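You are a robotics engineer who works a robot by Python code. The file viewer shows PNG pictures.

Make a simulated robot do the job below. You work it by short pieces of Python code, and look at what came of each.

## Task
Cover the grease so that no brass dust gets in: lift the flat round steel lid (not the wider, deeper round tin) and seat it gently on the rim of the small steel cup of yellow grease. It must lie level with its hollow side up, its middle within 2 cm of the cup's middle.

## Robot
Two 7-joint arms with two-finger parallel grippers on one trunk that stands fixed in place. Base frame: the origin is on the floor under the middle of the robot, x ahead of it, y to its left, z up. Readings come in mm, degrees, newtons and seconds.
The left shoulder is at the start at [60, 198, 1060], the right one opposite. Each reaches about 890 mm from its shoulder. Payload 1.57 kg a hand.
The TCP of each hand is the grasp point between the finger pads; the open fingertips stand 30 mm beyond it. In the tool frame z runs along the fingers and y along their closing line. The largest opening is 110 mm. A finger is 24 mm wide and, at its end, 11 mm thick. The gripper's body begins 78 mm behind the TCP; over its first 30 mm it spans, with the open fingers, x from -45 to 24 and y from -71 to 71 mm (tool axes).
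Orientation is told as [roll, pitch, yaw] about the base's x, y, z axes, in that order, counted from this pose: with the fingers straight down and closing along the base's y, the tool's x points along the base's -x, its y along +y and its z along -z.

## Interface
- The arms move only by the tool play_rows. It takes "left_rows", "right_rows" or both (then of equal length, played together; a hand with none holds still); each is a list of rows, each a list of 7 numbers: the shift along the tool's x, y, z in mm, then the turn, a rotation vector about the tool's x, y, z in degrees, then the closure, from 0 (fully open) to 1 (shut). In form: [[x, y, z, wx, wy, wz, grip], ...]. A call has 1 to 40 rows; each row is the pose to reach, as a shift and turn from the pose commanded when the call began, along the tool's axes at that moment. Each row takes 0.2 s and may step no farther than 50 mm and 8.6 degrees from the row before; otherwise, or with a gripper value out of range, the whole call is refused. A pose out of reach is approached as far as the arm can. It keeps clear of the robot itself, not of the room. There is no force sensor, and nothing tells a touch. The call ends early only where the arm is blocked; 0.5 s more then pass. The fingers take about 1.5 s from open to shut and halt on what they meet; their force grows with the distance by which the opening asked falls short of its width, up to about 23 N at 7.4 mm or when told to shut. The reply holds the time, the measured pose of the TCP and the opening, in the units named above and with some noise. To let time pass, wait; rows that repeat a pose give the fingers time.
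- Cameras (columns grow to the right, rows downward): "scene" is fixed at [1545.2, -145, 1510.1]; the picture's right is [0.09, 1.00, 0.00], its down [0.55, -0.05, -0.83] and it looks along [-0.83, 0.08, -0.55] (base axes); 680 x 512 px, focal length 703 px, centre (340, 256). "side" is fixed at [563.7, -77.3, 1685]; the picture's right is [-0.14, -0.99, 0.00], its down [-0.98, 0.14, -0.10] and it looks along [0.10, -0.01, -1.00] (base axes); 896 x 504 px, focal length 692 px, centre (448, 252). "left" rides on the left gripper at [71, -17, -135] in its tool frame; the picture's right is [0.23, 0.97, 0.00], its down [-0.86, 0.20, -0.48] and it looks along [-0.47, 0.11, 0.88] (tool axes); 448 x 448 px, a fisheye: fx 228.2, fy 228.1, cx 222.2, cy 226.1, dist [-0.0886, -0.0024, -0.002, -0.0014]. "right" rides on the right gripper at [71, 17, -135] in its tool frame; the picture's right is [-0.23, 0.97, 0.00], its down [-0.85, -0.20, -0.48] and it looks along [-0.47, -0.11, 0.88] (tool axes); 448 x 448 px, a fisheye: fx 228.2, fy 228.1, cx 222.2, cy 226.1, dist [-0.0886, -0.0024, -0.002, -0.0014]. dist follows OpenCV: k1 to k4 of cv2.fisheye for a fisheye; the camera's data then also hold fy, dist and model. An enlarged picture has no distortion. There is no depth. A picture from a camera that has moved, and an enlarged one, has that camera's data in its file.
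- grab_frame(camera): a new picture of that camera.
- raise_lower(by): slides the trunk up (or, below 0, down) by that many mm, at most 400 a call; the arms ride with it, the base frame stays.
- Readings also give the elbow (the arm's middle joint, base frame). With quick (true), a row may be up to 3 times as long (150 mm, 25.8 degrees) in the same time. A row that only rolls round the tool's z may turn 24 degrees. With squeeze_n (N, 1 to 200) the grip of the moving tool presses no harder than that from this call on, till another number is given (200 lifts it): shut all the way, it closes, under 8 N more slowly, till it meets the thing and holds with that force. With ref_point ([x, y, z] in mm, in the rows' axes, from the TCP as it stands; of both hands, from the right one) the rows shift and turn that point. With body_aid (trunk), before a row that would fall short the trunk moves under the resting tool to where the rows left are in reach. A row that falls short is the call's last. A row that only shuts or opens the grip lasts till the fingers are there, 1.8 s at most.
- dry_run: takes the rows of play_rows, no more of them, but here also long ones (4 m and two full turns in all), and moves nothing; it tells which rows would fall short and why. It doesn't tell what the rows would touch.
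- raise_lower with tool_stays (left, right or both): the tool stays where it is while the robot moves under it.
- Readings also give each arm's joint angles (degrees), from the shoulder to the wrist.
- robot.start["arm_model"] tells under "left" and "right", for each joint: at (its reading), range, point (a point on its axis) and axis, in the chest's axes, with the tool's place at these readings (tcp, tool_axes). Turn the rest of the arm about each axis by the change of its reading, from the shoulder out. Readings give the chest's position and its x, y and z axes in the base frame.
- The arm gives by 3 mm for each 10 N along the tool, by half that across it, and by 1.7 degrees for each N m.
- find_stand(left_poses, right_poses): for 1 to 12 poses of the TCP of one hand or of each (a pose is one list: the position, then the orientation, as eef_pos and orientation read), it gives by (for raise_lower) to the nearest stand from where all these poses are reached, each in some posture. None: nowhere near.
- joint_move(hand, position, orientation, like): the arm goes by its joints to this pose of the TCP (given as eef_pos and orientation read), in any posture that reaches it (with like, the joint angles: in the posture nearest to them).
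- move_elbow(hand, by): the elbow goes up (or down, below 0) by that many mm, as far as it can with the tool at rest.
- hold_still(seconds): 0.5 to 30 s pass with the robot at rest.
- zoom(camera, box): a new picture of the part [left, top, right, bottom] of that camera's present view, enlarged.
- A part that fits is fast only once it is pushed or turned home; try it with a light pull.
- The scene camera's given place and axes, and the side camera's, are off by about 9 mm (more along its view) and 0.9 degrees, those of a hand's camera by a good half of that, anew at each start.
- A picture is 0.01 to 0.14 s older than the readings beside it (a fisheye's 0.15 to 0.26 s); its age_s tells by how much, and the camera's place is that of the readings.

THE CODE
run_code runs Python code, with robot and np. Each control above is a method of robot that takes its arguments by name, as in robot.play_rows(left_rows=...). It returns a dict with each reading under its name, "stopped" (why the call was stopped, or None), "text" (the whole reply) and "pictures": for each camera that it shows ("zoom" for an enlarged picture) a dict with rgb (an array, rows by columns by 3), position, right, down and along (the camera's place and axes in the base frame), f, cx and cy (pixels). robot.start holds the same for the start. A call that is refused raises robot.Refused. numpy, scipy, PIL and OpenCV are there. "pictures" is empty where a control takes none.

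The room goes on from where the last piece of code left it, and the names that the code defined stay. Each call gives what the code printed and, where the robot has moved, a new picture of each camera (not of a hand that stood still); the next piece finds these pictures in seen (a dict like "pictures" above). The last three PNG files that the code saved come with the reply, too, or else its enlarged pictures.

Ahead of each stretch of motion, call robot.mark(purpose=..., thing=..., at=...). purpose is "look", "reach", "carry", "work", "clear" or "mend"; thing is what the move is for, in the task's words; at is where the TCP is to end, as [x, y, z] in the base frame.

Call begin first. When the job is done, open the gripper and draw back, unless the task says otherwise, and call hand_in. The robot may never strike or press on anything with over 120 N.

Request:
begin()

```text
The code runs in /workdir/runs/start0.
time_s: 0.0
left_eef_pos: [508.5, 137.1, 1080.9]
left_orientation: [0.1, 0.1, 0.0]
left_gripper_width: 109.8
left_joint angles: [-42.7, 22.2, -32.0, 85.2, -8.2, 80.2, 13.9]
left_elbow: [179.7, 212.5, 1342.8]
right_eef_pos: [408.3, -215.9, 979.0]
right_orientation: [0.1, 0.1, 0.0]
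right_gripper_width: 110.0
right_joint angles: [-2.2, 2.0, 4.4, 120.3, -22.9, 62.0, 18.1]
right_elbow: [105.8, -301.0, 1351.6]
trunk travel left (down, up): [-508.0, 82.0]
chest position: [1.7, 0.4, 1059.6]
chest axes: [[1.0, -0.0002, -0.0014], [0.0002, 1.0, 0.0003], [0.0014, -0.0003, 1.0]]
at 0 s; pictures: scene, right, left, side
```

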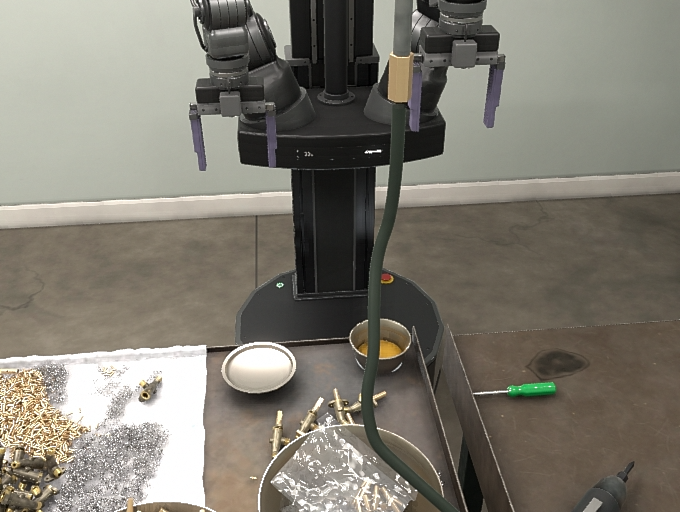

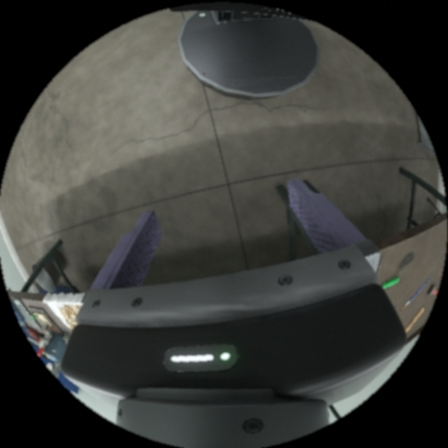

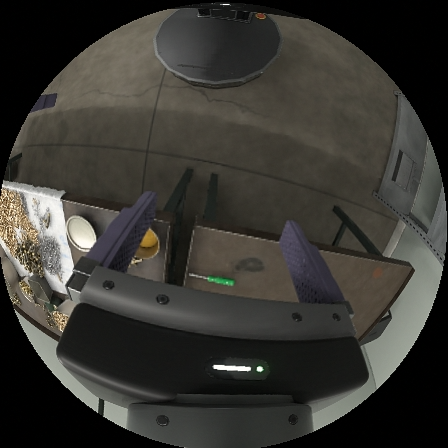

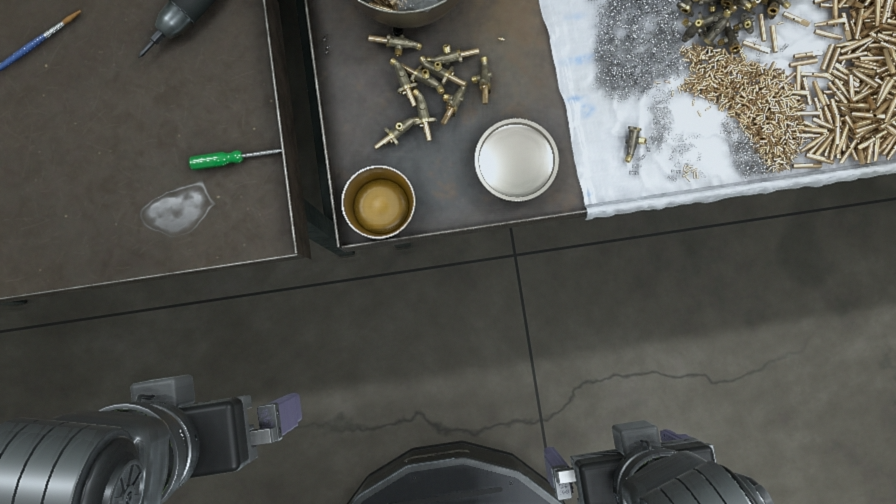

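```python
from PIL import Image
print(robot.start.keys())
for k,v in robot.start['pictures'].items():
    print(k,{a:b for a,b in v.items() if a!='rgb'})
print(robot.start['arm_model'])
z1=robot.zoom(camera='scene',box=[200,290,440,440])
z2=robot.zoom(camera='side',box=[320,90,600,270])
for z in (z1,z2):
    print({a:b for a,b in z['pictures']['zoom'].items() if a!='rgb'}, z['pictures']['zoom']['rgb'].shape)
```

```text
dict_keys(['stopped', 'text', 'time_s', 'left_eef_pos', 'left_orientation', 'left_gripper_width', 'left_joint angles', 'left_elbow', 'right_eef_pos', 'right_orientation', 'right_gripper_width', 'right_joint angles', 'right_elbow', 'trunk travel left (down, up)', 'chest position', 'chest axes', 'pictures', 'arm_model'])
scene {'position': array([1545.2, -145. , 1510.1]), 'right': array([0.0907, 0.9959, 0.    ]), 'down': array([ 0.5488, -0.05  , -0.8345]), 'along': array([-0.831 ,  0.0756, -0.5511]), 'f': 703.4, 'cx': 340.0, 'cy': 256.0, 'age_s': 0.11}
right {'position': array([ 337. , -199.1, 1113. ]), 'right': array([2.269e-01, 9.739e-01, 2.000e-04]), 'down': array([ 0.856 , -0.1996,  0.477 ]), 'along': array([ 0.4646, -0.1081, -0.8789]), 'f': 228.2, 'cx': 222.2, 'cy': 226.1, 'fy': 228.1, 'dist': array([-0.0886, -0.0024, -0.002 , -0.0014]), 'model': 'fisheye', 'age_s': 0.197}
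left {'position': array([ 436.7,  119.9, 1216.3]), 'right': array([-0.2264,  0.974 ,  0.0016]), 'down': array([0.856 , 0.1981, 0.4776]), 'along': array([ 0.4648,  0.1095, -0.8786]), 'f': 228.2, 'cx': 222.2, 'cy': 226.1, 'fy': 228.1, 'dist': array([-0.0886, -0.0024, -0.002 , -0.0014]), 'model': 'fisheye', 'age_s': 0.197}
side {'position': array([ 563.7,  -77.3, 1685. ]), 'right': array([-0.1425, -0.9898,  0.    ]), 'down': array([-0.9849,  0.1418, -0.099 ]), 'along': array([ 0.098 , -0.0141, -0.9951]), 'f': 692.4, 'cx': 448.0, 'cy': 252.0, 'age_s': 0.056}
{'left': {'at': [-42.7, 22.18, -31.97, 85.18, -8.18, 80.16, 13.93], 'range': [[-129.0, 129.0], [-84.0, 118.0], [-147.0, 147.0], [2.0, 147.0], [-164.0, 164.0], [-81.0, 81.0], [-172.0, 172.0]], 'point': [[58.7, 143.7, -150.3], [58.5, 198.7, 0.3], [84.0, 205.9, 88.8], [177.4, 213.7, 286.3], [287.0, 191.8, 303.4], [504.9, 137.7, 264.9], [505.1, 137.7, 194.9]], 'axis': [[-0.0013, 0.3432, 0.9393], [0.6785, 0.6903, -0.2513], [-0.2762, -0.0773, -0.958], [0.2151, 0.9665, -0.14], [-0.9566, 0.2374, 0.1689], [0.2409, 0.9706, 0.0002], [-0.0021, 0.0003, 1.0]], 'slides': [False, False, False, False, False, False, False], 'tcp': [505.4, 137.6, 21.9], 'tool_axes': [[-1.0, 0.0001, -0.0021], [0.0001, 1.0, -0.0003], [0.0021, -0.0003, -1.0]]}, 'right': {'at': [-2.16, 2.02, 4.37, 120.29, -22.86, 62.04, 18.14], 'range': [[-129.0, 129.0], [-84.0, 118.0], [-147.0, 147.0], [2.0, 147.0], [-164.0, 164.0], [-81.0, 81.0], [-172.0, 172.0]], 'point': [[58.7, -143.2, -150.2], [58.5, -198.1, 0.4], [61.6, -229.6, 87.2], [104.8, -298.9, 290.0], [214.0, -277.9, 269.3], [405.4, -215.3, 162.8], [405.5, -215.3, 92.8]], 'axis': [[0.0013, 0.3426, -0.9395], [-0.0382, 0.9388, 0.3423], [0.0339, -0.3412, 0.9394], [-0.1142, 0.9325, 0.3428], [0.8403, 0.2747, -0.4675],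 [-0.3112, 0.9504, -0.0007], [0.0017, -0.0002, -1.0]], 'slides': [False, False, False, False, False, False, False], 'tcp': [405.8, -215.4, -80.2], 'tool_axes': [[-1.0, 0.0001, -0.0017], [0.0001, 1.0, -0.0002], [0.0017, -0.0002, -1.0]]}}
{'position': array([1545.2, -145. , 1510.1]), 'right': array([0.0907, 0.9959, 0.    ]), 'down': array([ 0.5488, -0.05  , -0.8345]), 'along': array([-0.831 ,  0.0756, -0.5511]), 'f': 1992.8, 'cx': 396.7, 'cy': -52.8, 'age_s': 0.11} (512, 680, 3)
{'position': array([ 563.7,  -77.3, 1685. ]), 'right': array([-0.1425, -0.9898,  0.    ]), 'down': array([-0.9849,  0.1418, -0.099 ]), 'along': array([ 0.098 , -0.0141, -0.9951]), 'f': 1938.6, 'cx': 414.4, 'cy': 453.6, 'age_s': 0.056} (504, 896, 3)
at 0 s; pictures: 002_zoom.png, 003_zoom.png
```

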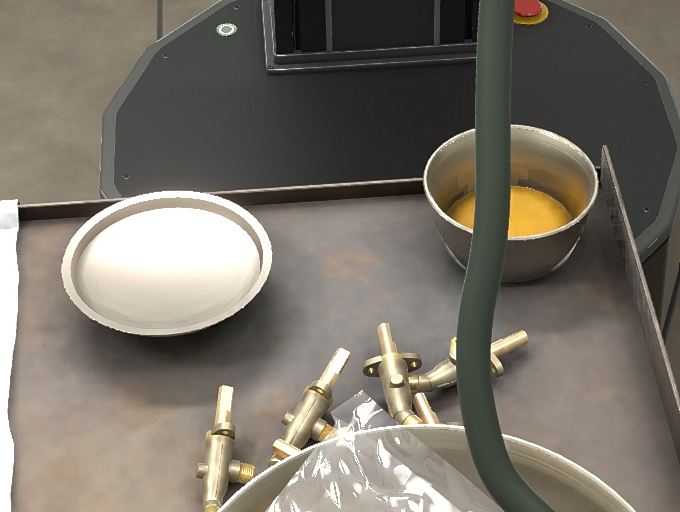

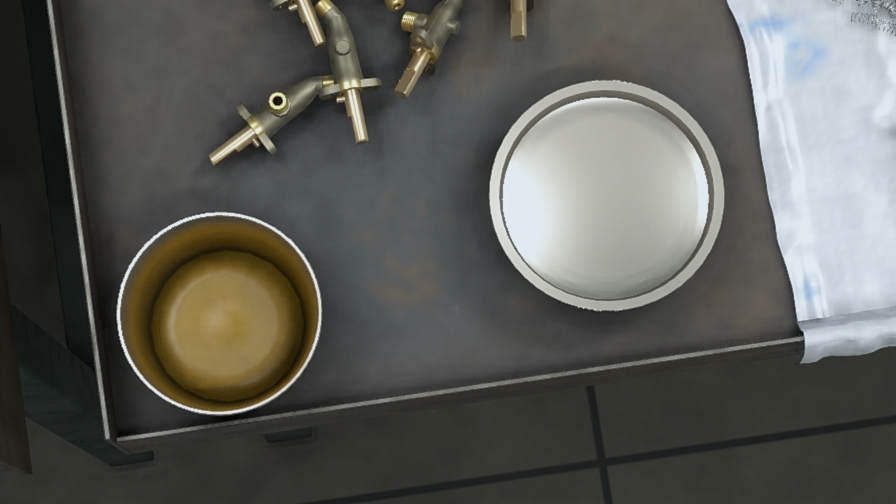

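```python
P={}
def zz(name,cam,box):
    r=robot.zoom(camera=cam,box=box); p=r['pictures']['zoom']; P[name]=p
    Image.fromarray(p['rgb']).save(name+'.png'); print(name,p['rgb'].shape,p['f'],p['cx'],p['cy'])
zz('sc_lid','scene',[205,330,318,415])
zz('sc_cup','scene',[325,305,438,390])
zz('sd_lid','side',[440,115,600,205])
zz('sd_cup','side',[300,157,460,247])
```

```text
sc_lid (512, 680, 3) 4232.6 812.4 -445.1
sc_cup (512, 680, 3) 4232.6 90.3 -294.6
sd_lid (504, 896, 3) 3877.2 44.8 767.2
sd_cup (504, 896, 3) 3877.2 828.8 532.0
at 0 s; pictures: sc_cup.png, sd_lid.png, sd_cup.png
```

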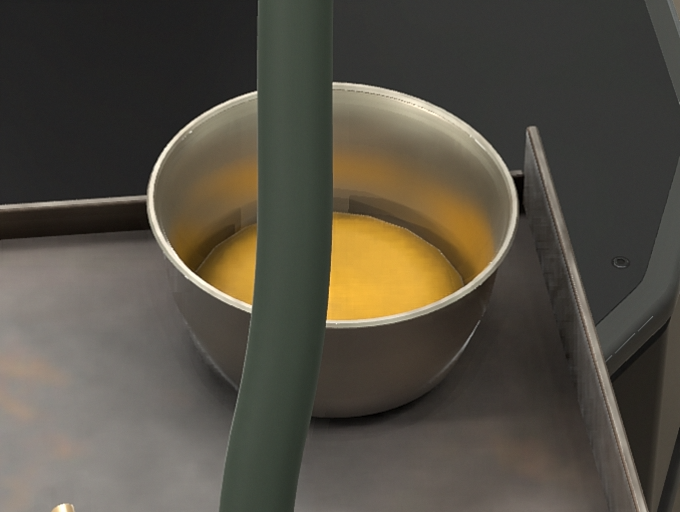

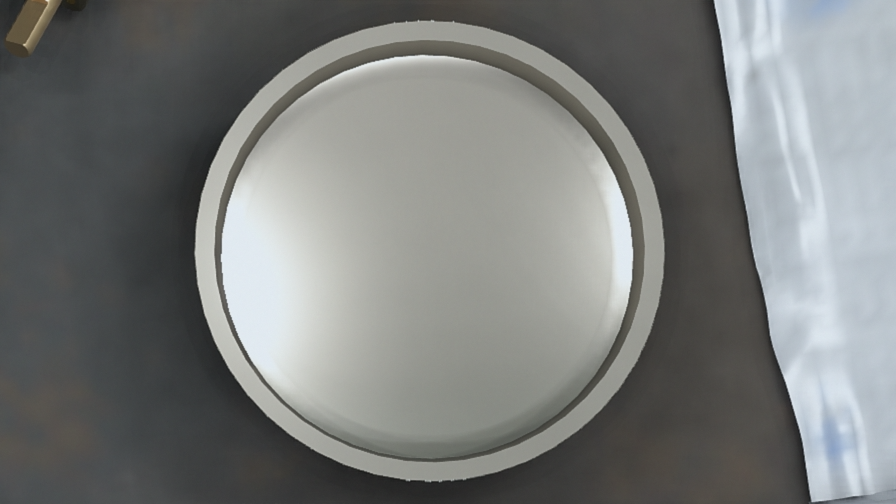

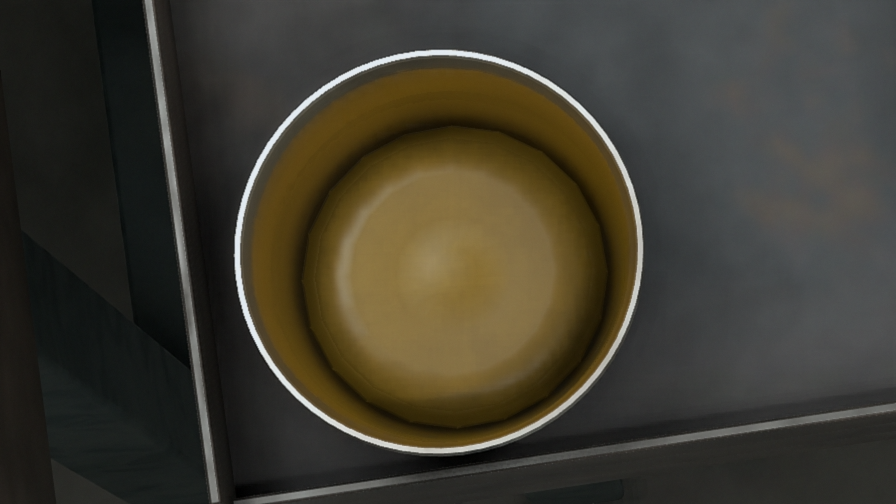

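View /workdir/runs/start0/sc_lid.png

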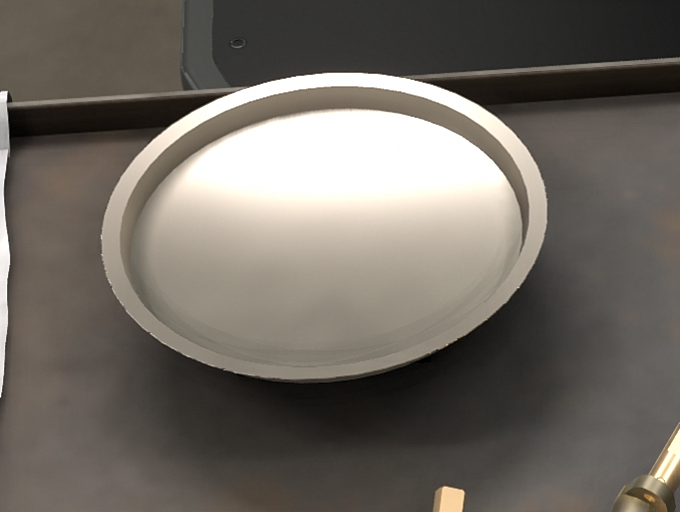

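```python
from scipy.optimize import least_squares
def ray(p,u,v):
    if p.get('model')=='fisheye':
        import cv2
        K=np.array([[p['f'],0,p['cx']],[0,p['fy'],p['cy']],[0,0,1.]])
        xy=cv2.fisheye.undistortPoints(np.array([[[u,v]]],float),K,np.array(p['dist']))[0,0]
        d=p['right']*xy[0]+p['down']*xy[1]+p['along']
    else:
        d=p['right']*(u-p['cx'])/p['f']+p['down']*(v-p['cy'])/p['f']+p['along']
    return np.array(p['position']),d/np.linalg.norm(d)
def onz(p,u,v,z):
    o,d=ray(p,u,v); return o+d*(z-o[2])/d[2]
def proj(p,X):
    X=np.atleast_2d(X)-p['position']
    c=np.stack([X@p['right'],X@p['down'],X@p['along']],1)
    if p.get('model')=='fisheye':
        r=np.hypot(c[:,0],c[:,1]); th=np.arctan2(r,c[:,2]); k=p['dist']
        td=th*(1+k[0]*th**2+k[1]*th**4+k[2]*th**6+k[3]*th**8)
        return np.stack([p['cx']+p['f']*td*c[:,0]/r,p['cy']+p['fy']*td*c[:,1]/r],1)
    return np.stack([p['cx']+p['f']*c[:,0]/c[:,2],p['cy']+p['f']*c[:,1]/c[:,2]],1)
def tri(*rs):
    A=np.zeros((3,3));b=np.zeros(3)
    for o,d in rs:
        M=np.eye(3)-np.outer(d,d);A+=M;b+=M@o
    X=np.linalg.solve(A,b)
    return X,[np.linalg.norm(np.cross(X-o,d)) for o,d in rs]
def fitc(p,pts,z):
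    Q=np.array([onz(p,u,v,z)[:2] for u,v in pts])
    f=lambda q:np.linalg.norm(Q-q[:2],axis=1)-q[2]
    r=least_squares(f,[*Q.mean(0),50]); return r.x.round(1),np.abs(r.fun).max().round(2)
lid_sc=[(102,250),(547,208),(345,72),(300,380),(200,112),(475,105),(150,337),(480,327)]
lid_sd=[(195,252),(664,250),(428,20),(430,481),(264,88),(596,88),(264,414),(596,413)]
cup_sc=[(147,200),(518,203),(340,82),(340,327),(200,114),(465,122),(200,289),(470,289)]
cup_sd=[(234,252),(643,250),(440,49),(440,455),(295,109),(583,109),(295,395),(583,394)]
for z in range(660,800,10):
    print(z,fitc(P['sc_lid'],lid_sc,z),fitc(P['sd_lid'],lid_sd,z),'|',fitc(P['sc_cup'],cup_sc,z),fitc(P['sd_cup'],cup_sd,z))
```

```text
660 (array([ 604.5, -203.3,   65.7]), np.float64(1.34)) (array([ 788.6, -214.3,   63.2]), np.float64(0.41)) | (array([546.8,  20.8,  58. ]), np.float64(0.92)) (array([7.544e+02, 7.000e-01, 5.470e+01]), np.float64(0.4))
670 (array([ 615.6, -202.6,   64.9]), np.float64(1.32)) (array([ 786.4, -213. ,   62.6]), np.float64(0.41)) | (array([558.5,  18.9,  57.4]), np.float64(0.9)) (array([752.5,  -0. ,  54.2]), np.float64(0.4))
680 (array([ 626.6, -201.9,   64.1]), np.float64(1.31)) (array([ 784.2, -211.7,   61.9]), np.float64(0.41)) | (array([570.3,  16.9,  56.7]), np.float64(0.89)) (array([750.6,  -0.8,  53.7]), np.float64(0.39))
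690 (array([ 637.7, -201.2,   63.4]), np.float64(1.29)) (array([ 782. , -210.3,   61.3]), np.float64(0.4)) | (array([582.,  15.,  56.]), np.float64(0.88)) (array([748.8,  -1.5,  53.1]), np.float64(0.39))
700 (array([ 648.8, -200.6,   62.6]), np.float64(1.28)) (array([ 779.8, -209. ,   60.7]), np.float64(0.4)) | (array([593.7,  13. ,  55.3]), np.float64(0.87)) (array([746.9,  -2.3,  52.6]), np.float64(0.39))
710 (array([ 659.8, -199.9,   61.8]), np.float64(1.26)) (array([ 777.6, -207.7,   60.1]), np.float64(0.39)) | (array([605.5,  11.1,  54.6]), np.float64(0.86)) (array([745.1,  -3.1,  52.1]), np.float64(0.38))
720 (array([ 670.9, -199.2,   61.1]), np.float64(1.25)) (array([ 775.4, -206.3,   59.5]), np.float64(0.39)) | (array([617.2,   9.1,  53.9]), np.float64(0.85)) (array([743.2,  -3.8,  51.5]), np.float64(0.38))
730 (array([ 682. , -198.5,   60.3]), np.float64(1.23)) (array([ 773.2, -205. ,   58.9]), np.float64(0.39)) | (array([629. ,   7.2,  53.3]), np.float64(0.84)) (array([741.3,  -4.6,  51. ]), np.float64(0.38))
740 (array([ 693. , -197.8,   59.5]), np.float64(1.21)) (array([ 771. , -203.7,   58.2]), np.float64(0.38)) | (array([640.7,   5.2,  52.6]), np.float64(0.83)) (array([739.5,  -5.3,  50.5]), np.float64(0.37))
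750 (array([ 704.1, -197.1,   58.7]), np.float64(1.2)) (array([ 768.8, -202.3,   57.6]), np.float64(0.38)) | (array([652.5,   3.3,  51.9]), np.float64(0.82)) (array([737.6,  -6.1,  49.9]), np.float64(0.37))
760 (array([ 715.2, -196.4,   58. ]), np.float64(1.18)) (array([ 766.7, -201. ,   57. ]), np.float64(0.37)) | (array([664.2,   1.3,  51.2]), np.float64(0.81)) (array([735.8,  -6.9,  49.4]), np.float64(0.36))
770 (array([ 726.2, -195.8,   57.2]), np.float64(1.17)) (array([ 764.5, -199.6,   56.4]), np.float64(0.37)) | (array([ 6.76e+02, -6.00e-01,  5.05e+01]), np.float64(0.8)) (array([733.9,  -7.6,  48.8]), np.float64(0.36))
780 (array([ 737.3, -195.1,   56.4]), np.float64(1.15)) (array([ 762.3, -198.3,   55.8]), np.float64(0.37)) | (array([687.7,  -2.6,  49.8]), np.float64(0.79)) (array([732. ,  -8.4,  48.3]), np.float64(0.36))
790 (array([ 748.3, -194.4,   55.6]), np.float64(1.14)) (array([ 760.1, -197. ,   55.2]), np.float64(0.36)) | (array([699.4,  -4.5,  49.2]), np.float64(0.78)) (array([730.2,  -9.2,  47.8]), np.float64(0.35))
at 0 s; pictures: none, as the robot has not moved
```

```python
zz('sc_a','scene',[240,370,410,498])
zz('sd_a','side',[340,20,560,150])
S=robot.start['pictures']
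Image.fromarray(S['left']['rgb']).resize((1344,1344),Image.LANCZOS).crop((0,450,750,1050)).save('l0.png')
```

```text
sc_a (512, 680, 3) 2813.4 400.0 -456.0
sd_a (504, 896, 3) 2684.2 440.2 899.4
at 0 s; pictures: sc_a.png, sd_a.png, l0.png
```

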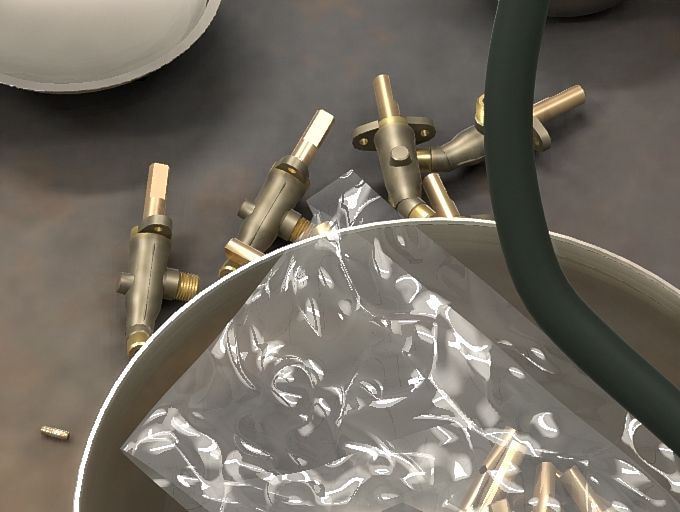

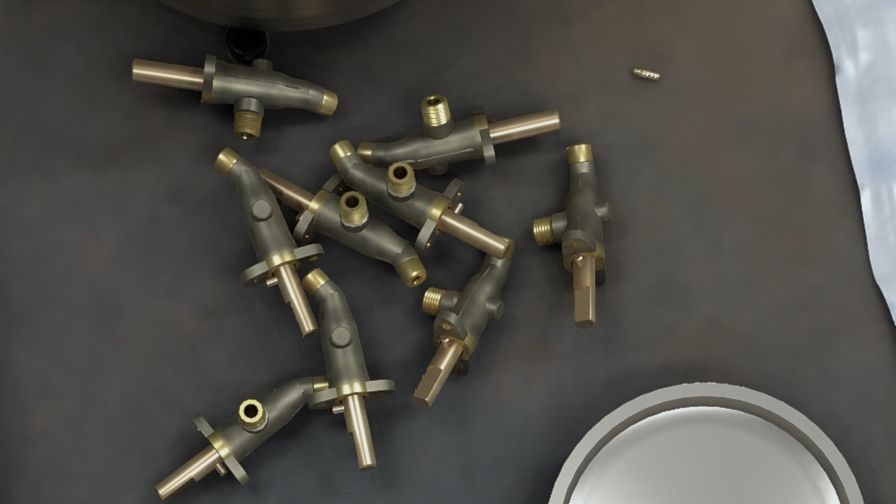

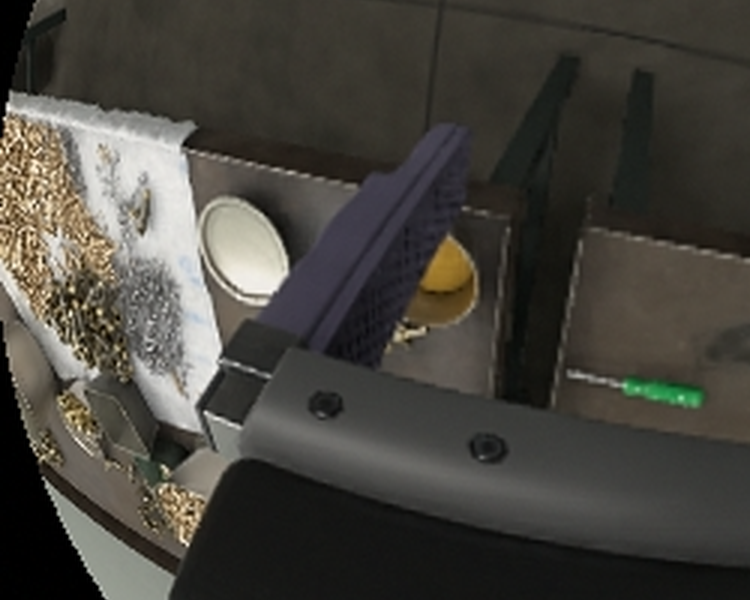

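```python
for n,a,b in [('screw',(55,433),(647,74)),('v1',(159,167),(585,324)),('v2',(325,114),(422,400)),('v3',(380,77),(368,464)),('v4',(582,94),(161,493)),('boss',(400,153),(341,336))]:
    print(n,tri(ray(P['sc_a'],*a),ray(P['sd_a'],*b)))
# corner of the side wall top
print(tri(ray(P['sc_cup'],532,127),ray(S['side'],339,247)))
print(tri(ray(P['sc_lid'],8,97),ray(S['side'],586,210)))
# cup base front
for z in (760,765,770,775): print(z,onz(P['sc_cup'],345,418,z), onz(P['sc_lid'],100,131,z))
print(proj(S['left'],[[758,-195,799],[726,-10,813]]), 'lid seen', 245/3,(450+250)/3)
```

```text
screw (array([ 934.85557294, -203.33973924,  766.68562471]), [np.float64(1.4742560941120242), np.float64(1.4742560941120744)])
v1 (array([ 841.34843264, -166.41960858,  788.09246832]), [np.float64(1.032187589308374), np.float64(1.0321875893083485)])
v2 (array([ 822.50585248, -107.15965243,  789.55756771]), [np.float64(1.1043717753178237), np.float64(1.1043717753178173)])
v3 (array([803.60837724, -85.86743942, 787.4041791 ]), [np.float64(1.0412092935083002), np.float64(1.0412092935082804)])
v4 (array([806.96207354, -12.9203817 , 775.56471149]), [np.float64(1.8562916767710689), np.float64(1.8562916767710504)])
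boss (array([847.49232493, -82.75764935, 793.32791536]), [np.float64(1.2112456381476056), np.float64(1.2112456381476275)])
(array([678.30781064,  50.60766025, 793.03672053]), [np.float64(1.6969187294424695), np.float64(1.6969187294425163)])
(array([ 682.03403565, -278.38592795,  780.08270741]), [np.float64(0.1642283525988347), np.float64(0.16422835259877447)])
760 [750.03536129  -7.13632545 760.        ] [ 674.4799187  -256.52807121  760.        ]
765 [755.33575217  -8.05529408 765.        ] [ 680.28394537 -255.78464986  765.        ]
770 [760.63614304  -8.97426272 770.        ] [ 686.08797205 -255.04122851  770.        ]
775 [765.93653391  -9.89323135 775.        ] [ 691.89199872 -254.29780715  775.        ]
[[ 75.87174774 231.23630536]
 [135.48235286 239.27818074]] lid seen 81.66666666666667 233.33333333333334
at 0 s; pictures: none, as the robot has not moved
```

```python
zz('l_lid','left',[45,195,120,270])
a=P['sc_lid']['rgb'].astype(float)/255
Image.fromarray((np.clip(a*2.5,0,1)**0.7*255).astype('uint8')).resize((1360,1024),Image.LANCZOS).save('sc_lid_b.png')
a=P['l_lid']['rgb'].astype(float)/255
Image.fromarray((np.clip(a*1.2,0,1)**0.7*255).astype('uint8')).resize((896,896),Image.LANCZOS).save('l_lid_b.png')
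print({a:b for a,b in P['l_lid'].items() if a!='rgb'})
```

```text
l_lid (448, 448, 3) 708.4 795.6 194.1
{'position': array([ 436.7,  119.9, 1216.3]), 'right': array([-0.2264,  0.974 ,  0.0016]), 'down': array([0.856 , 0.1981, 0.4776]), 'along': array([ 0.4648,  0.1095, -0.8786]), 'f': 708.4, 'cx': 795.6, 'cy': 194.1, 'age_s': 0.197}
at 0 s; pictures: l_lid.png, sc_lid_b.png, l_lid_b.png
```

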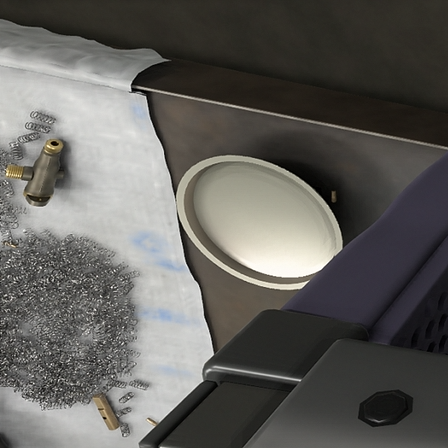

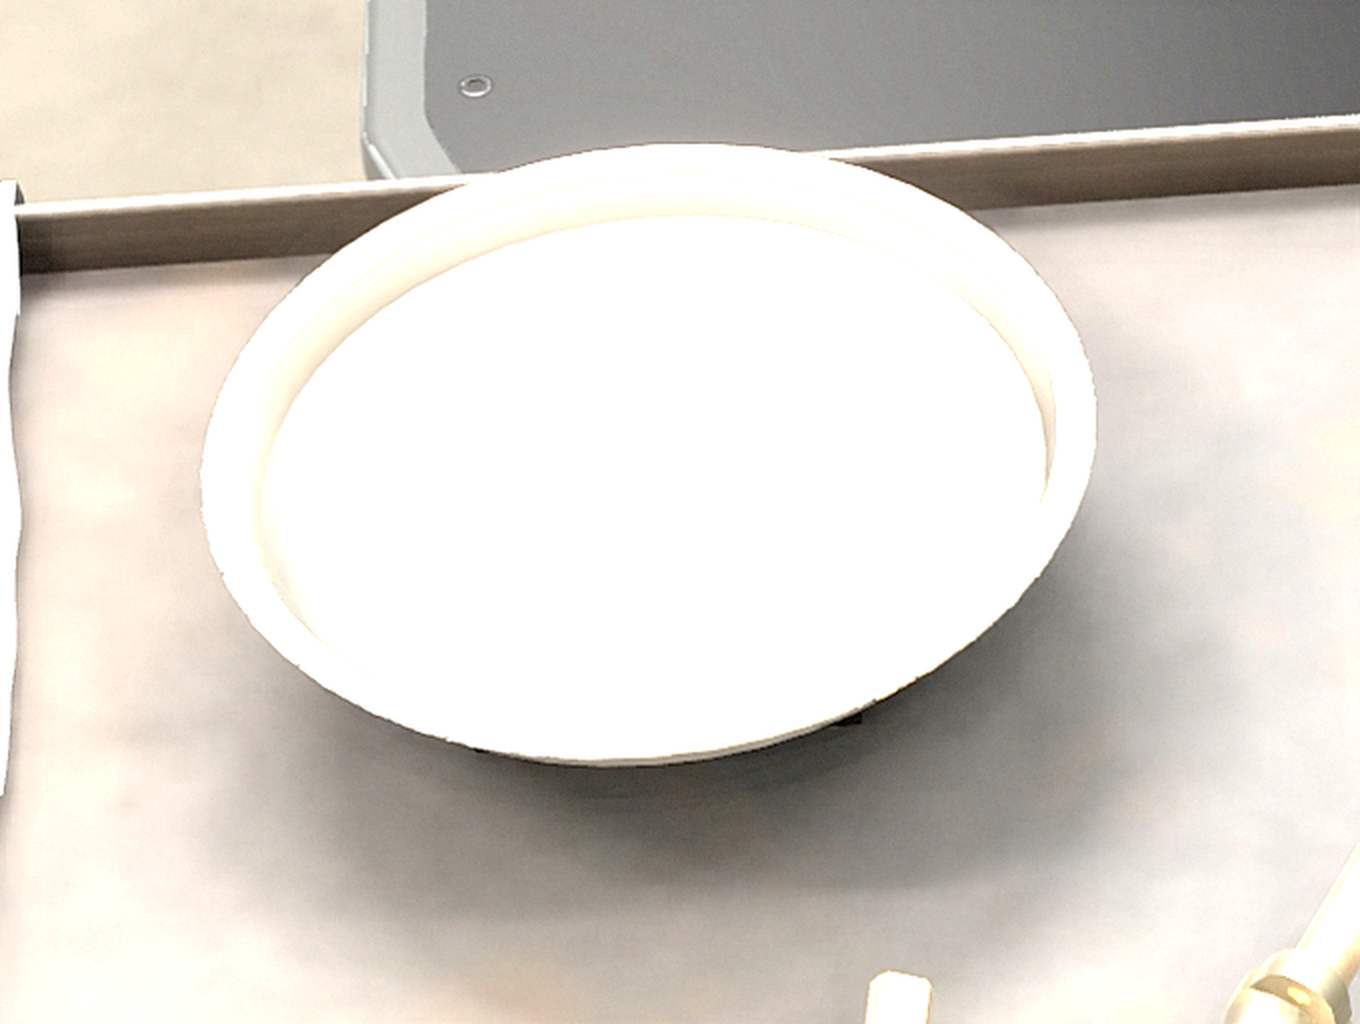

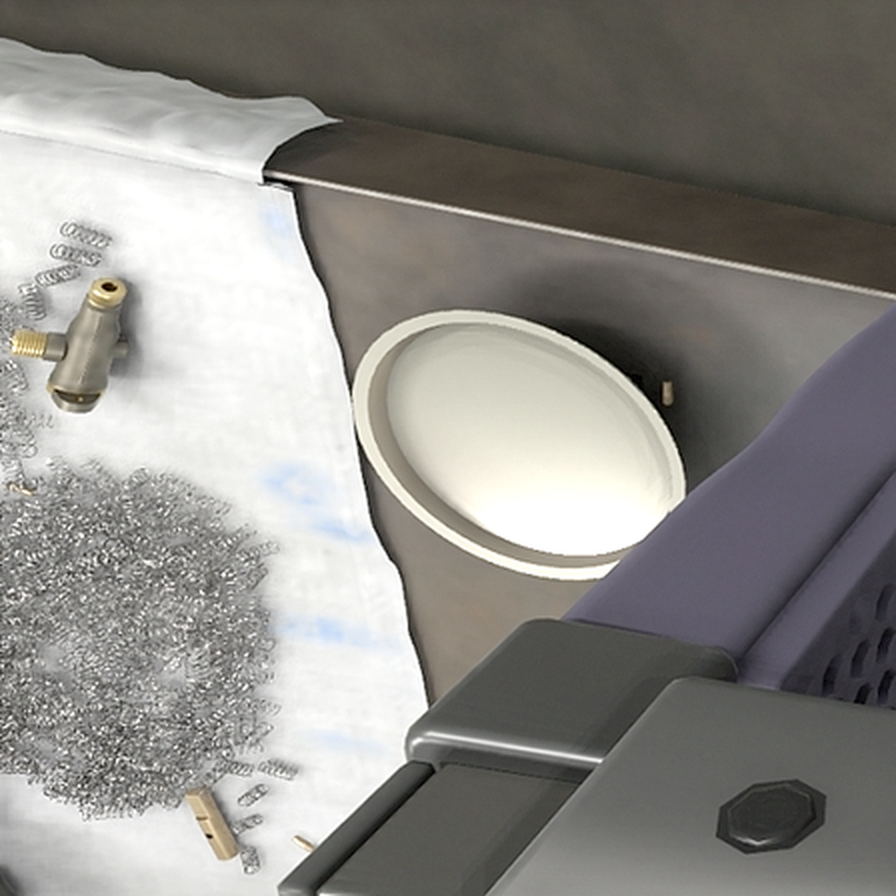

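```python
zz('sc_rf','scene',[170,75,310,180])
zz('sd_lf','side',[200,370,340,470])
zz('r_f','right',[60,110,400,450])
from scipy.spatial.transform import Rotation as Rot
R0=np.array([[-1,0,0],[0,1,0],[0,0,-1.]]).T
def Rof(rpy): return Rot.from_euler('xyz',rpy,degrees=True).as_matrix()@R0
def rpyof(R): return Rot.from_matrix(R@R0.T).as_euler('xyz',degrees=True)
def Rg(tilt,az,side=1):
    # fingers point down and forward by tilt, heading az, closing line in the vertical plane
    return (Rot.from_euler('z',az,degrees=True)*Rot.from_euler('y',-tilt,degrees=True)*Rot.from_euler('z',90*side,degrees=True)).as_matrix()@R0
for z in (765,):
    print(onz(P['sc_lid'],240,376,z),onz(P['sc_lid'],430,361,z), onz(P['l_lid'],322,189,z))
for side in (1,-1):
  for t in (0,15,30,43):
    Ra=Rg(t,0,side);Rb=Rg(t,15,side)
    pa=np.array([710,-195,793])-30*Ra[:,2]; pb=np.array([680,-22,815])-30*Rb[:,2]
    r=robot.find_stand(right_poses=[[*pa,*rpyof(Ra)],[*pb,*rpyof(Rb)]])
    print(side,t,r['text'])
```

```text
sc_rf (512, 680, 3) 3416.3 825.7 880.1
sd_lf (504, 896, 3) 3489.5 1345.1 -594.7
Traceback (most recent call last):
  File "code7", line 4, in <module>
    zz('r_f','right',[60,110,400,450])
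    ~~^^^^^^^^^^^^^^^^^^^^^^^^^^^^^^^^
  File "code2", line 4, in zz
    r=robot.zoom(camera=cam,box=box); p=r['pictures']['zoom']; P[name]=p
Refused: 450 is not a number from 0 to 448
at 0 s; pictures: sc_rf.png, sd_lf.png
```

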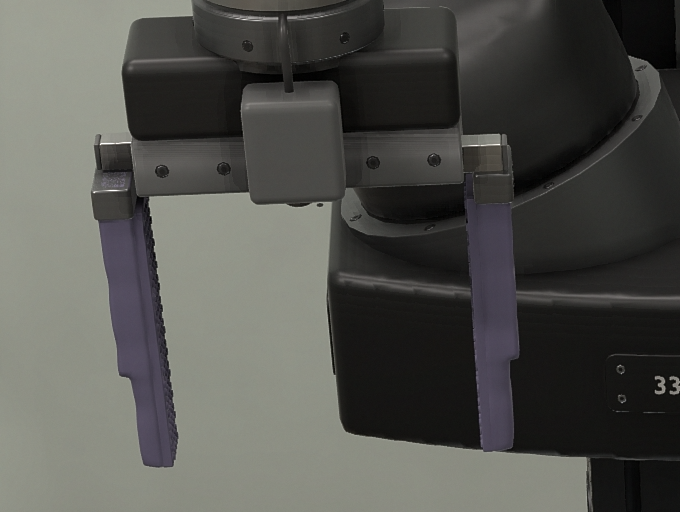

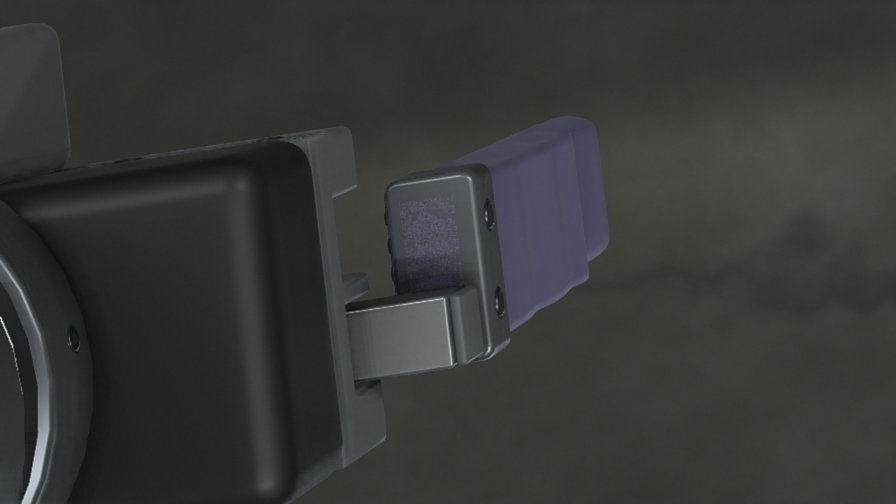

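```python
from scipy.spatial.transform import Rotation as Rot
R0=np.array([[-1,0,0],[0,1,0],[0,0,-1.]]).T
def Rof(rpy): return Rot.from_euler('xyz',rpy,degrees=True).as_matrix()@R0
def rpyof(R): return Rot.from_matrix(R@R0.T).as_euler('xyz',degrees=True)
def Rg(tilt,az,side=1):
    # fingers point down and forward by tilt, heading az, closing line in the vertical plane
    return (Rot.from_euler('z',az,degrees=True)*Rot.from_euler('y',-tilt,degrees=True)*Rot.from_euler('z',90*side,degrees=True)).as_matrix()@R0
for z in (765,):
    print(onz(P['sc_lid'],240,376,z),onz(P['sc_lid'],430,361,z), onz(P['l_lid'],322,189,z))
for side in (1,-1):
  for t in (0,15,30,43):
    Ra=Rg(t,0,side);Rb=Rg(t,15,side)
    pa=np.array([710,-195,793])-30*Ra[:,2]; pb=np.array([680,-22,815])-30*Rb[:,2]
    r=robot.find_stand(right_poses=[[float(x) for x in [*pa,*rpyof(Ra)]],[float(x) for x in [*pb,*rpyof(Rb)]]])
    print(side,t,r['text'])
# finger tips predicted in the fixed cameras
pr=np.array(robot.start['right_eef_pos']); 
tips=[pr+[dx,dy,-30] for dx in (12,-12) for dy in (-66,-55,55,66)]
print(proj(P['sc_rf'],tips).round(0))
pl=np.array(robot.start['left_eef_pos'])
print(proj(P['sd_lf'],[pl+[dx,dy,-30] for dx in (12,-12) for dy in (-66,-55)]).round(0))
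zz('r_f','right',[70,110,390,430])
```

```text
[ 775.21378919 -216.87906398  765.        ] [ 774.23828578 -170.0788262   765.        ] [ 748.43033166 -157.63993979  765.        ]
1 0 by: None
1 15 by: 0.0
1 30 by: 0.0
1 43 by: 0.0
-1 0 by: None
-1 15 by: 0.0
-1 30 by: 0.0
-1 43 by: 0.0
[[166. 486.]
 [196. 485.]
 [502. 472.]
 [532. 471.]
 [170. 457.]
 [200. 455.]
 [501. 443.]
 [531. 442.]]
[[559. 111.]
 [498. 120.]
 [575. 246.]
 [514. 255.]]
r_f (448, 448, 3) 104.4 223.8 223.8
at 0 s; pictures: scene, side, r_f.png
```

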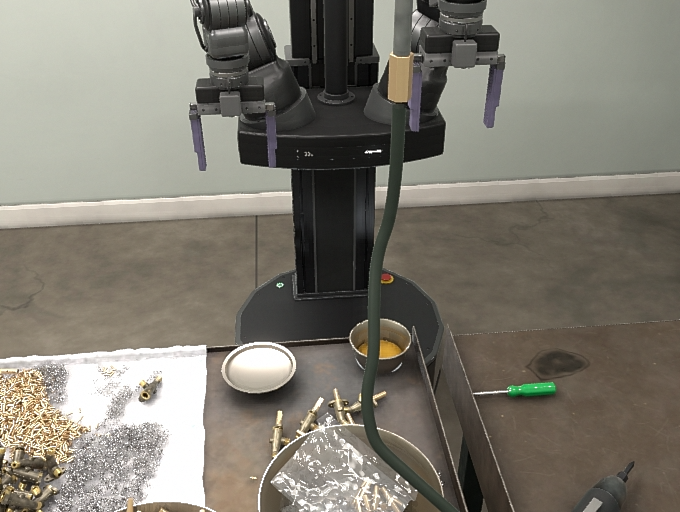

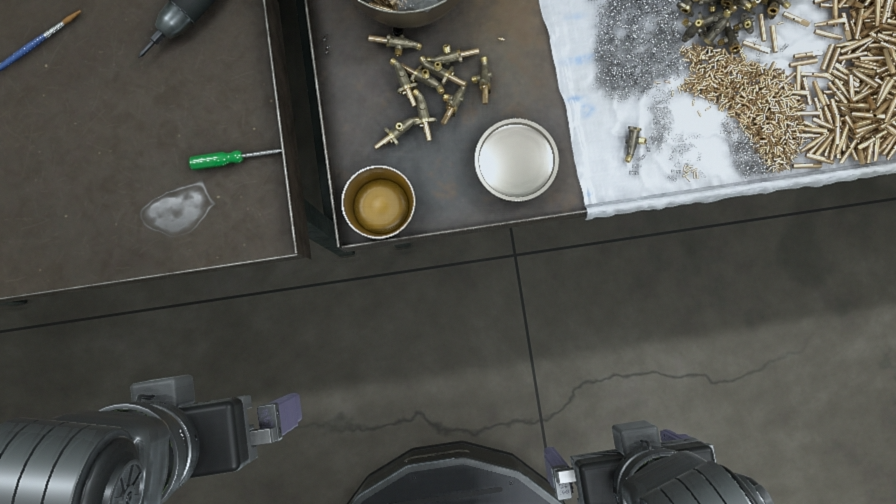

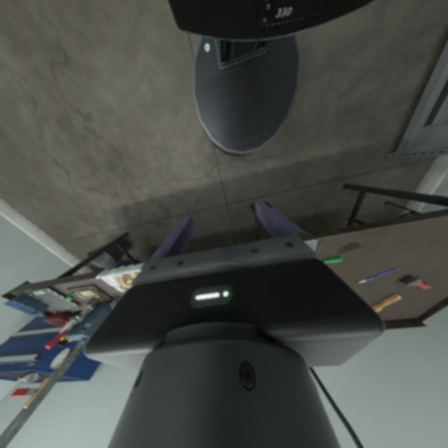

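```python
cmd={'p':np.array(robot.start['right_eef_pos'],float),'R':Rof(robot.start['right_orientation']),'g':0.0}
def mkrows(poses):
    out=[]
    for p,R,g in poses:
        out.append([float(x) for x in [*(cmd['R'].T@(p-cmd['p'])),*Rot.from_matrix(cmd['R'].T@R).as_rotvec(degrees=True),g]])
    return out
def play(poses,**k):
    r=robot.play_rows(right_rows=mkrows(poses),**k)
    cmd['p'],cmd['R'],cmd['g']=np.array(poses[-1][0],float),poses[-1][1],poses[-1][2]
    print(r['text']); print('cmd',cmd['p'].round(1),rpyof(cmd['R']).round(1)); return r
def ease(n,a=0.25):
    t=np.arange(1,n+1)/n; v=1/(1-a)
    return np.where(t<a,v*t*t/(2*a),np.where(t>1-a,1-v*(1-t)**2/(2*a),v*(t-a/2)))
def slerp(Ra,Rb,s): return Ra@Rot.from_rotvec(s*Rot.from_matrix(Ra.T@Rb).as_rotvec()).as_matrix()
def bez(C,s):
    C=[np.array(c,float) for c in C]
    while len(C)>1: C=[a*(1-s)+b*s for a,b in zip(C[:-1],C[1:])]
    return C[0]
A=np.array([580,-190,852.]); RA=Rg(43,0,-1); gA=1-26/110
poses=[(bez([cmd['p'],[480,-203,880],A],s),slerp(cmd['R'],RA,s),gA*s) for s in ease(16)]
d=robot.dry_run(right_rows=mkrows(poses)); print(d['text'])
```

```text
every row is in reach
at 0 s; pictures: scene, side
```

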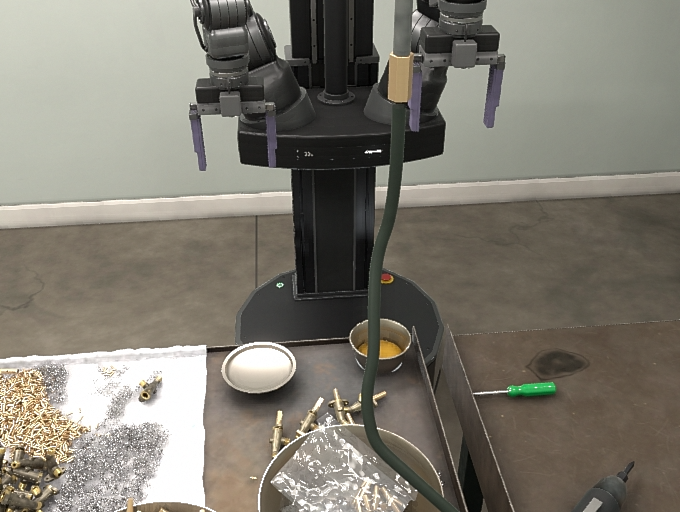

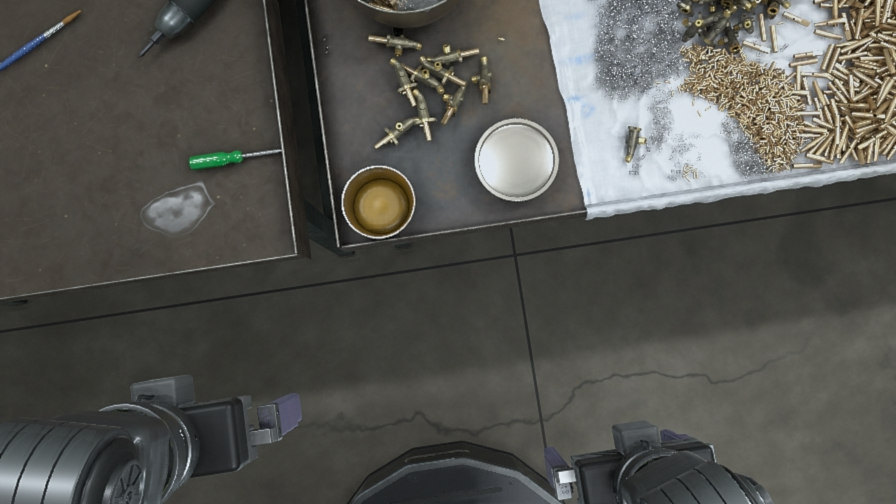

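```python
zz('r0_fa','right',[115,180,190,255])
zz('r0_fb','right',[265,160,340,235])
zz('sc_lf','scene',[390,45,520,143])
r=robot.mark(purpose='reach',thing='flat round steel lid',at=[float(x) for x in A])
rA=play(poses)
```

```text
r0_fa (448, 448, 3) 1152.1 611.6 274.1
r0_fb (448, 448, 3) 1060.5 -202.2 382.7
sc_lf (512, 680, 3) 3674.7 -260.8 1102.4
time_s: 4.3
left_eef_pos: [508.6, 137.2, 1081.2]
left_orientation: [0.1, 0.2, 0.0]
left_gripper_width: 109.8
left_joint angles: [-42.7, 22.2, -31.9, 85.1, -8.2, 80.3, 14.0]
left_elbow: [179.7, 212.5, 1342.8]
right_eef_pos: [578.8, -190.3, 851.6]
right_orientation: [43.0, 0.0, -90.2]
right_gripper_width: 26.3
right_joint angles: [-40.5, 37.0, -44.9, 126.9, -7.9, -17.5, 102.3]
right_elbow: [233.9, -168.7, 1316.5]
right joints allow a turn about the tool's z of: [200.0, -360.0]
trunk travel left (down, up): [-508.0, 82.0]
chest position: [2.0, 0.7, 1059.6]
chest axes: [[1.0, 0.0, -0.0017], [0.0, 1.0, 0.0], [0.0017, 0.0, 1.0]]
cmd [ 580. -190.  852.] [ 43.   0. -90.]
at 4 s; pictures: scene, right, side, r0_fa.png, r0_fb.png, sc_lf.png
```

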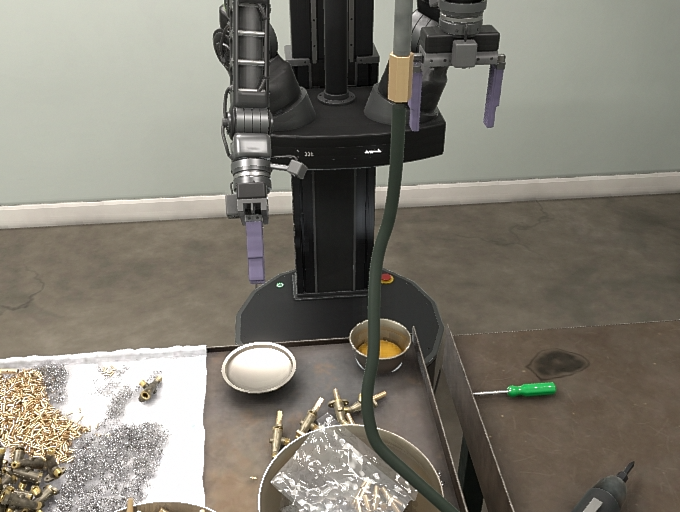

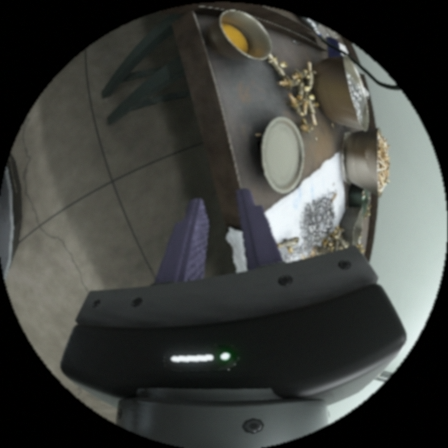

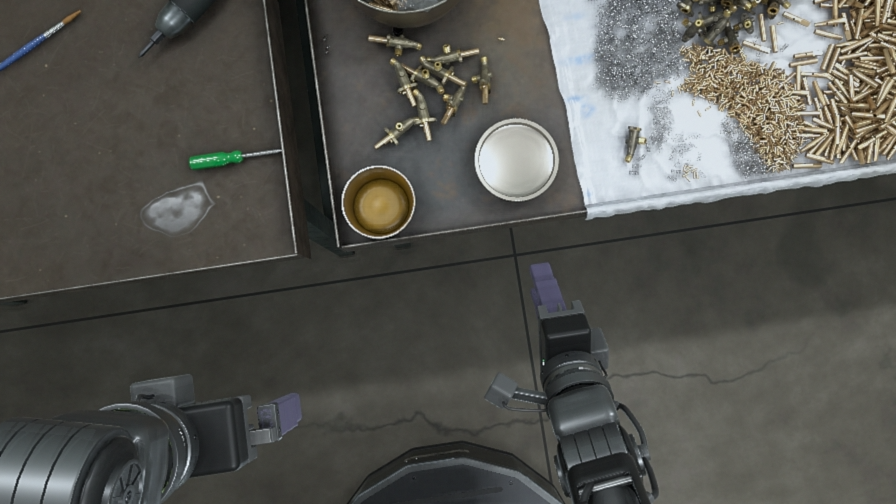

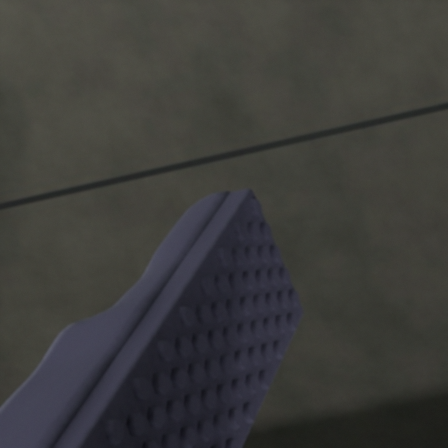

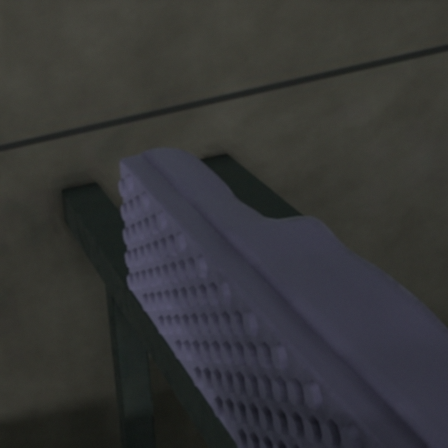

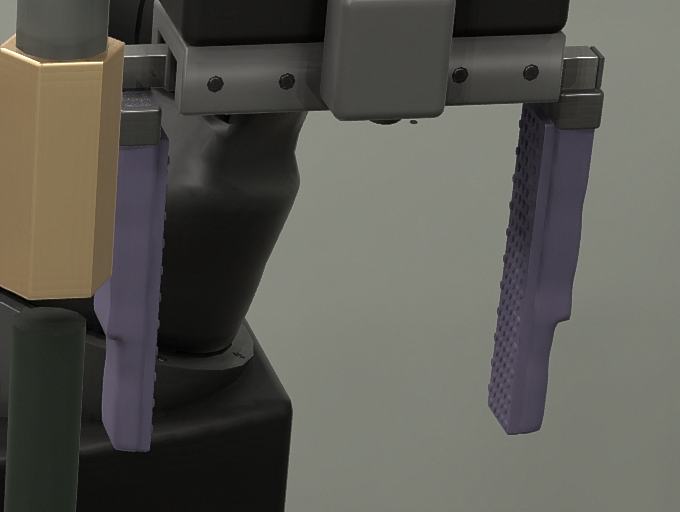

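```python
zz('rA_lid','right',[235,108,325,198])
zz('rA_cup','right',[205,0,285,80])
zz('rA_f','right',[180,165,270,255])
for n in ('rA_lid','rA_cup','rA_f'):
    a=P[n]['rgb'].astype(float)/255
    Image.fromarray((np.clip(a*1.3,0,1)**0.7*255).astype('uint8')).resize((896,896),Image.LANCZOS).save(n+'_b.png')
```

```text
rA_lid (448, 448, 3) 832.6 -39.4 551.1
rA_cup (448, 448, 3) 104.4 223.8 223.8
rA_f (448, 448, 3) 1082.0 209.5 305.9
at 4 s; pictures: rA_lid_b.png, rA_cup_b.png, rA_f_b.png
```

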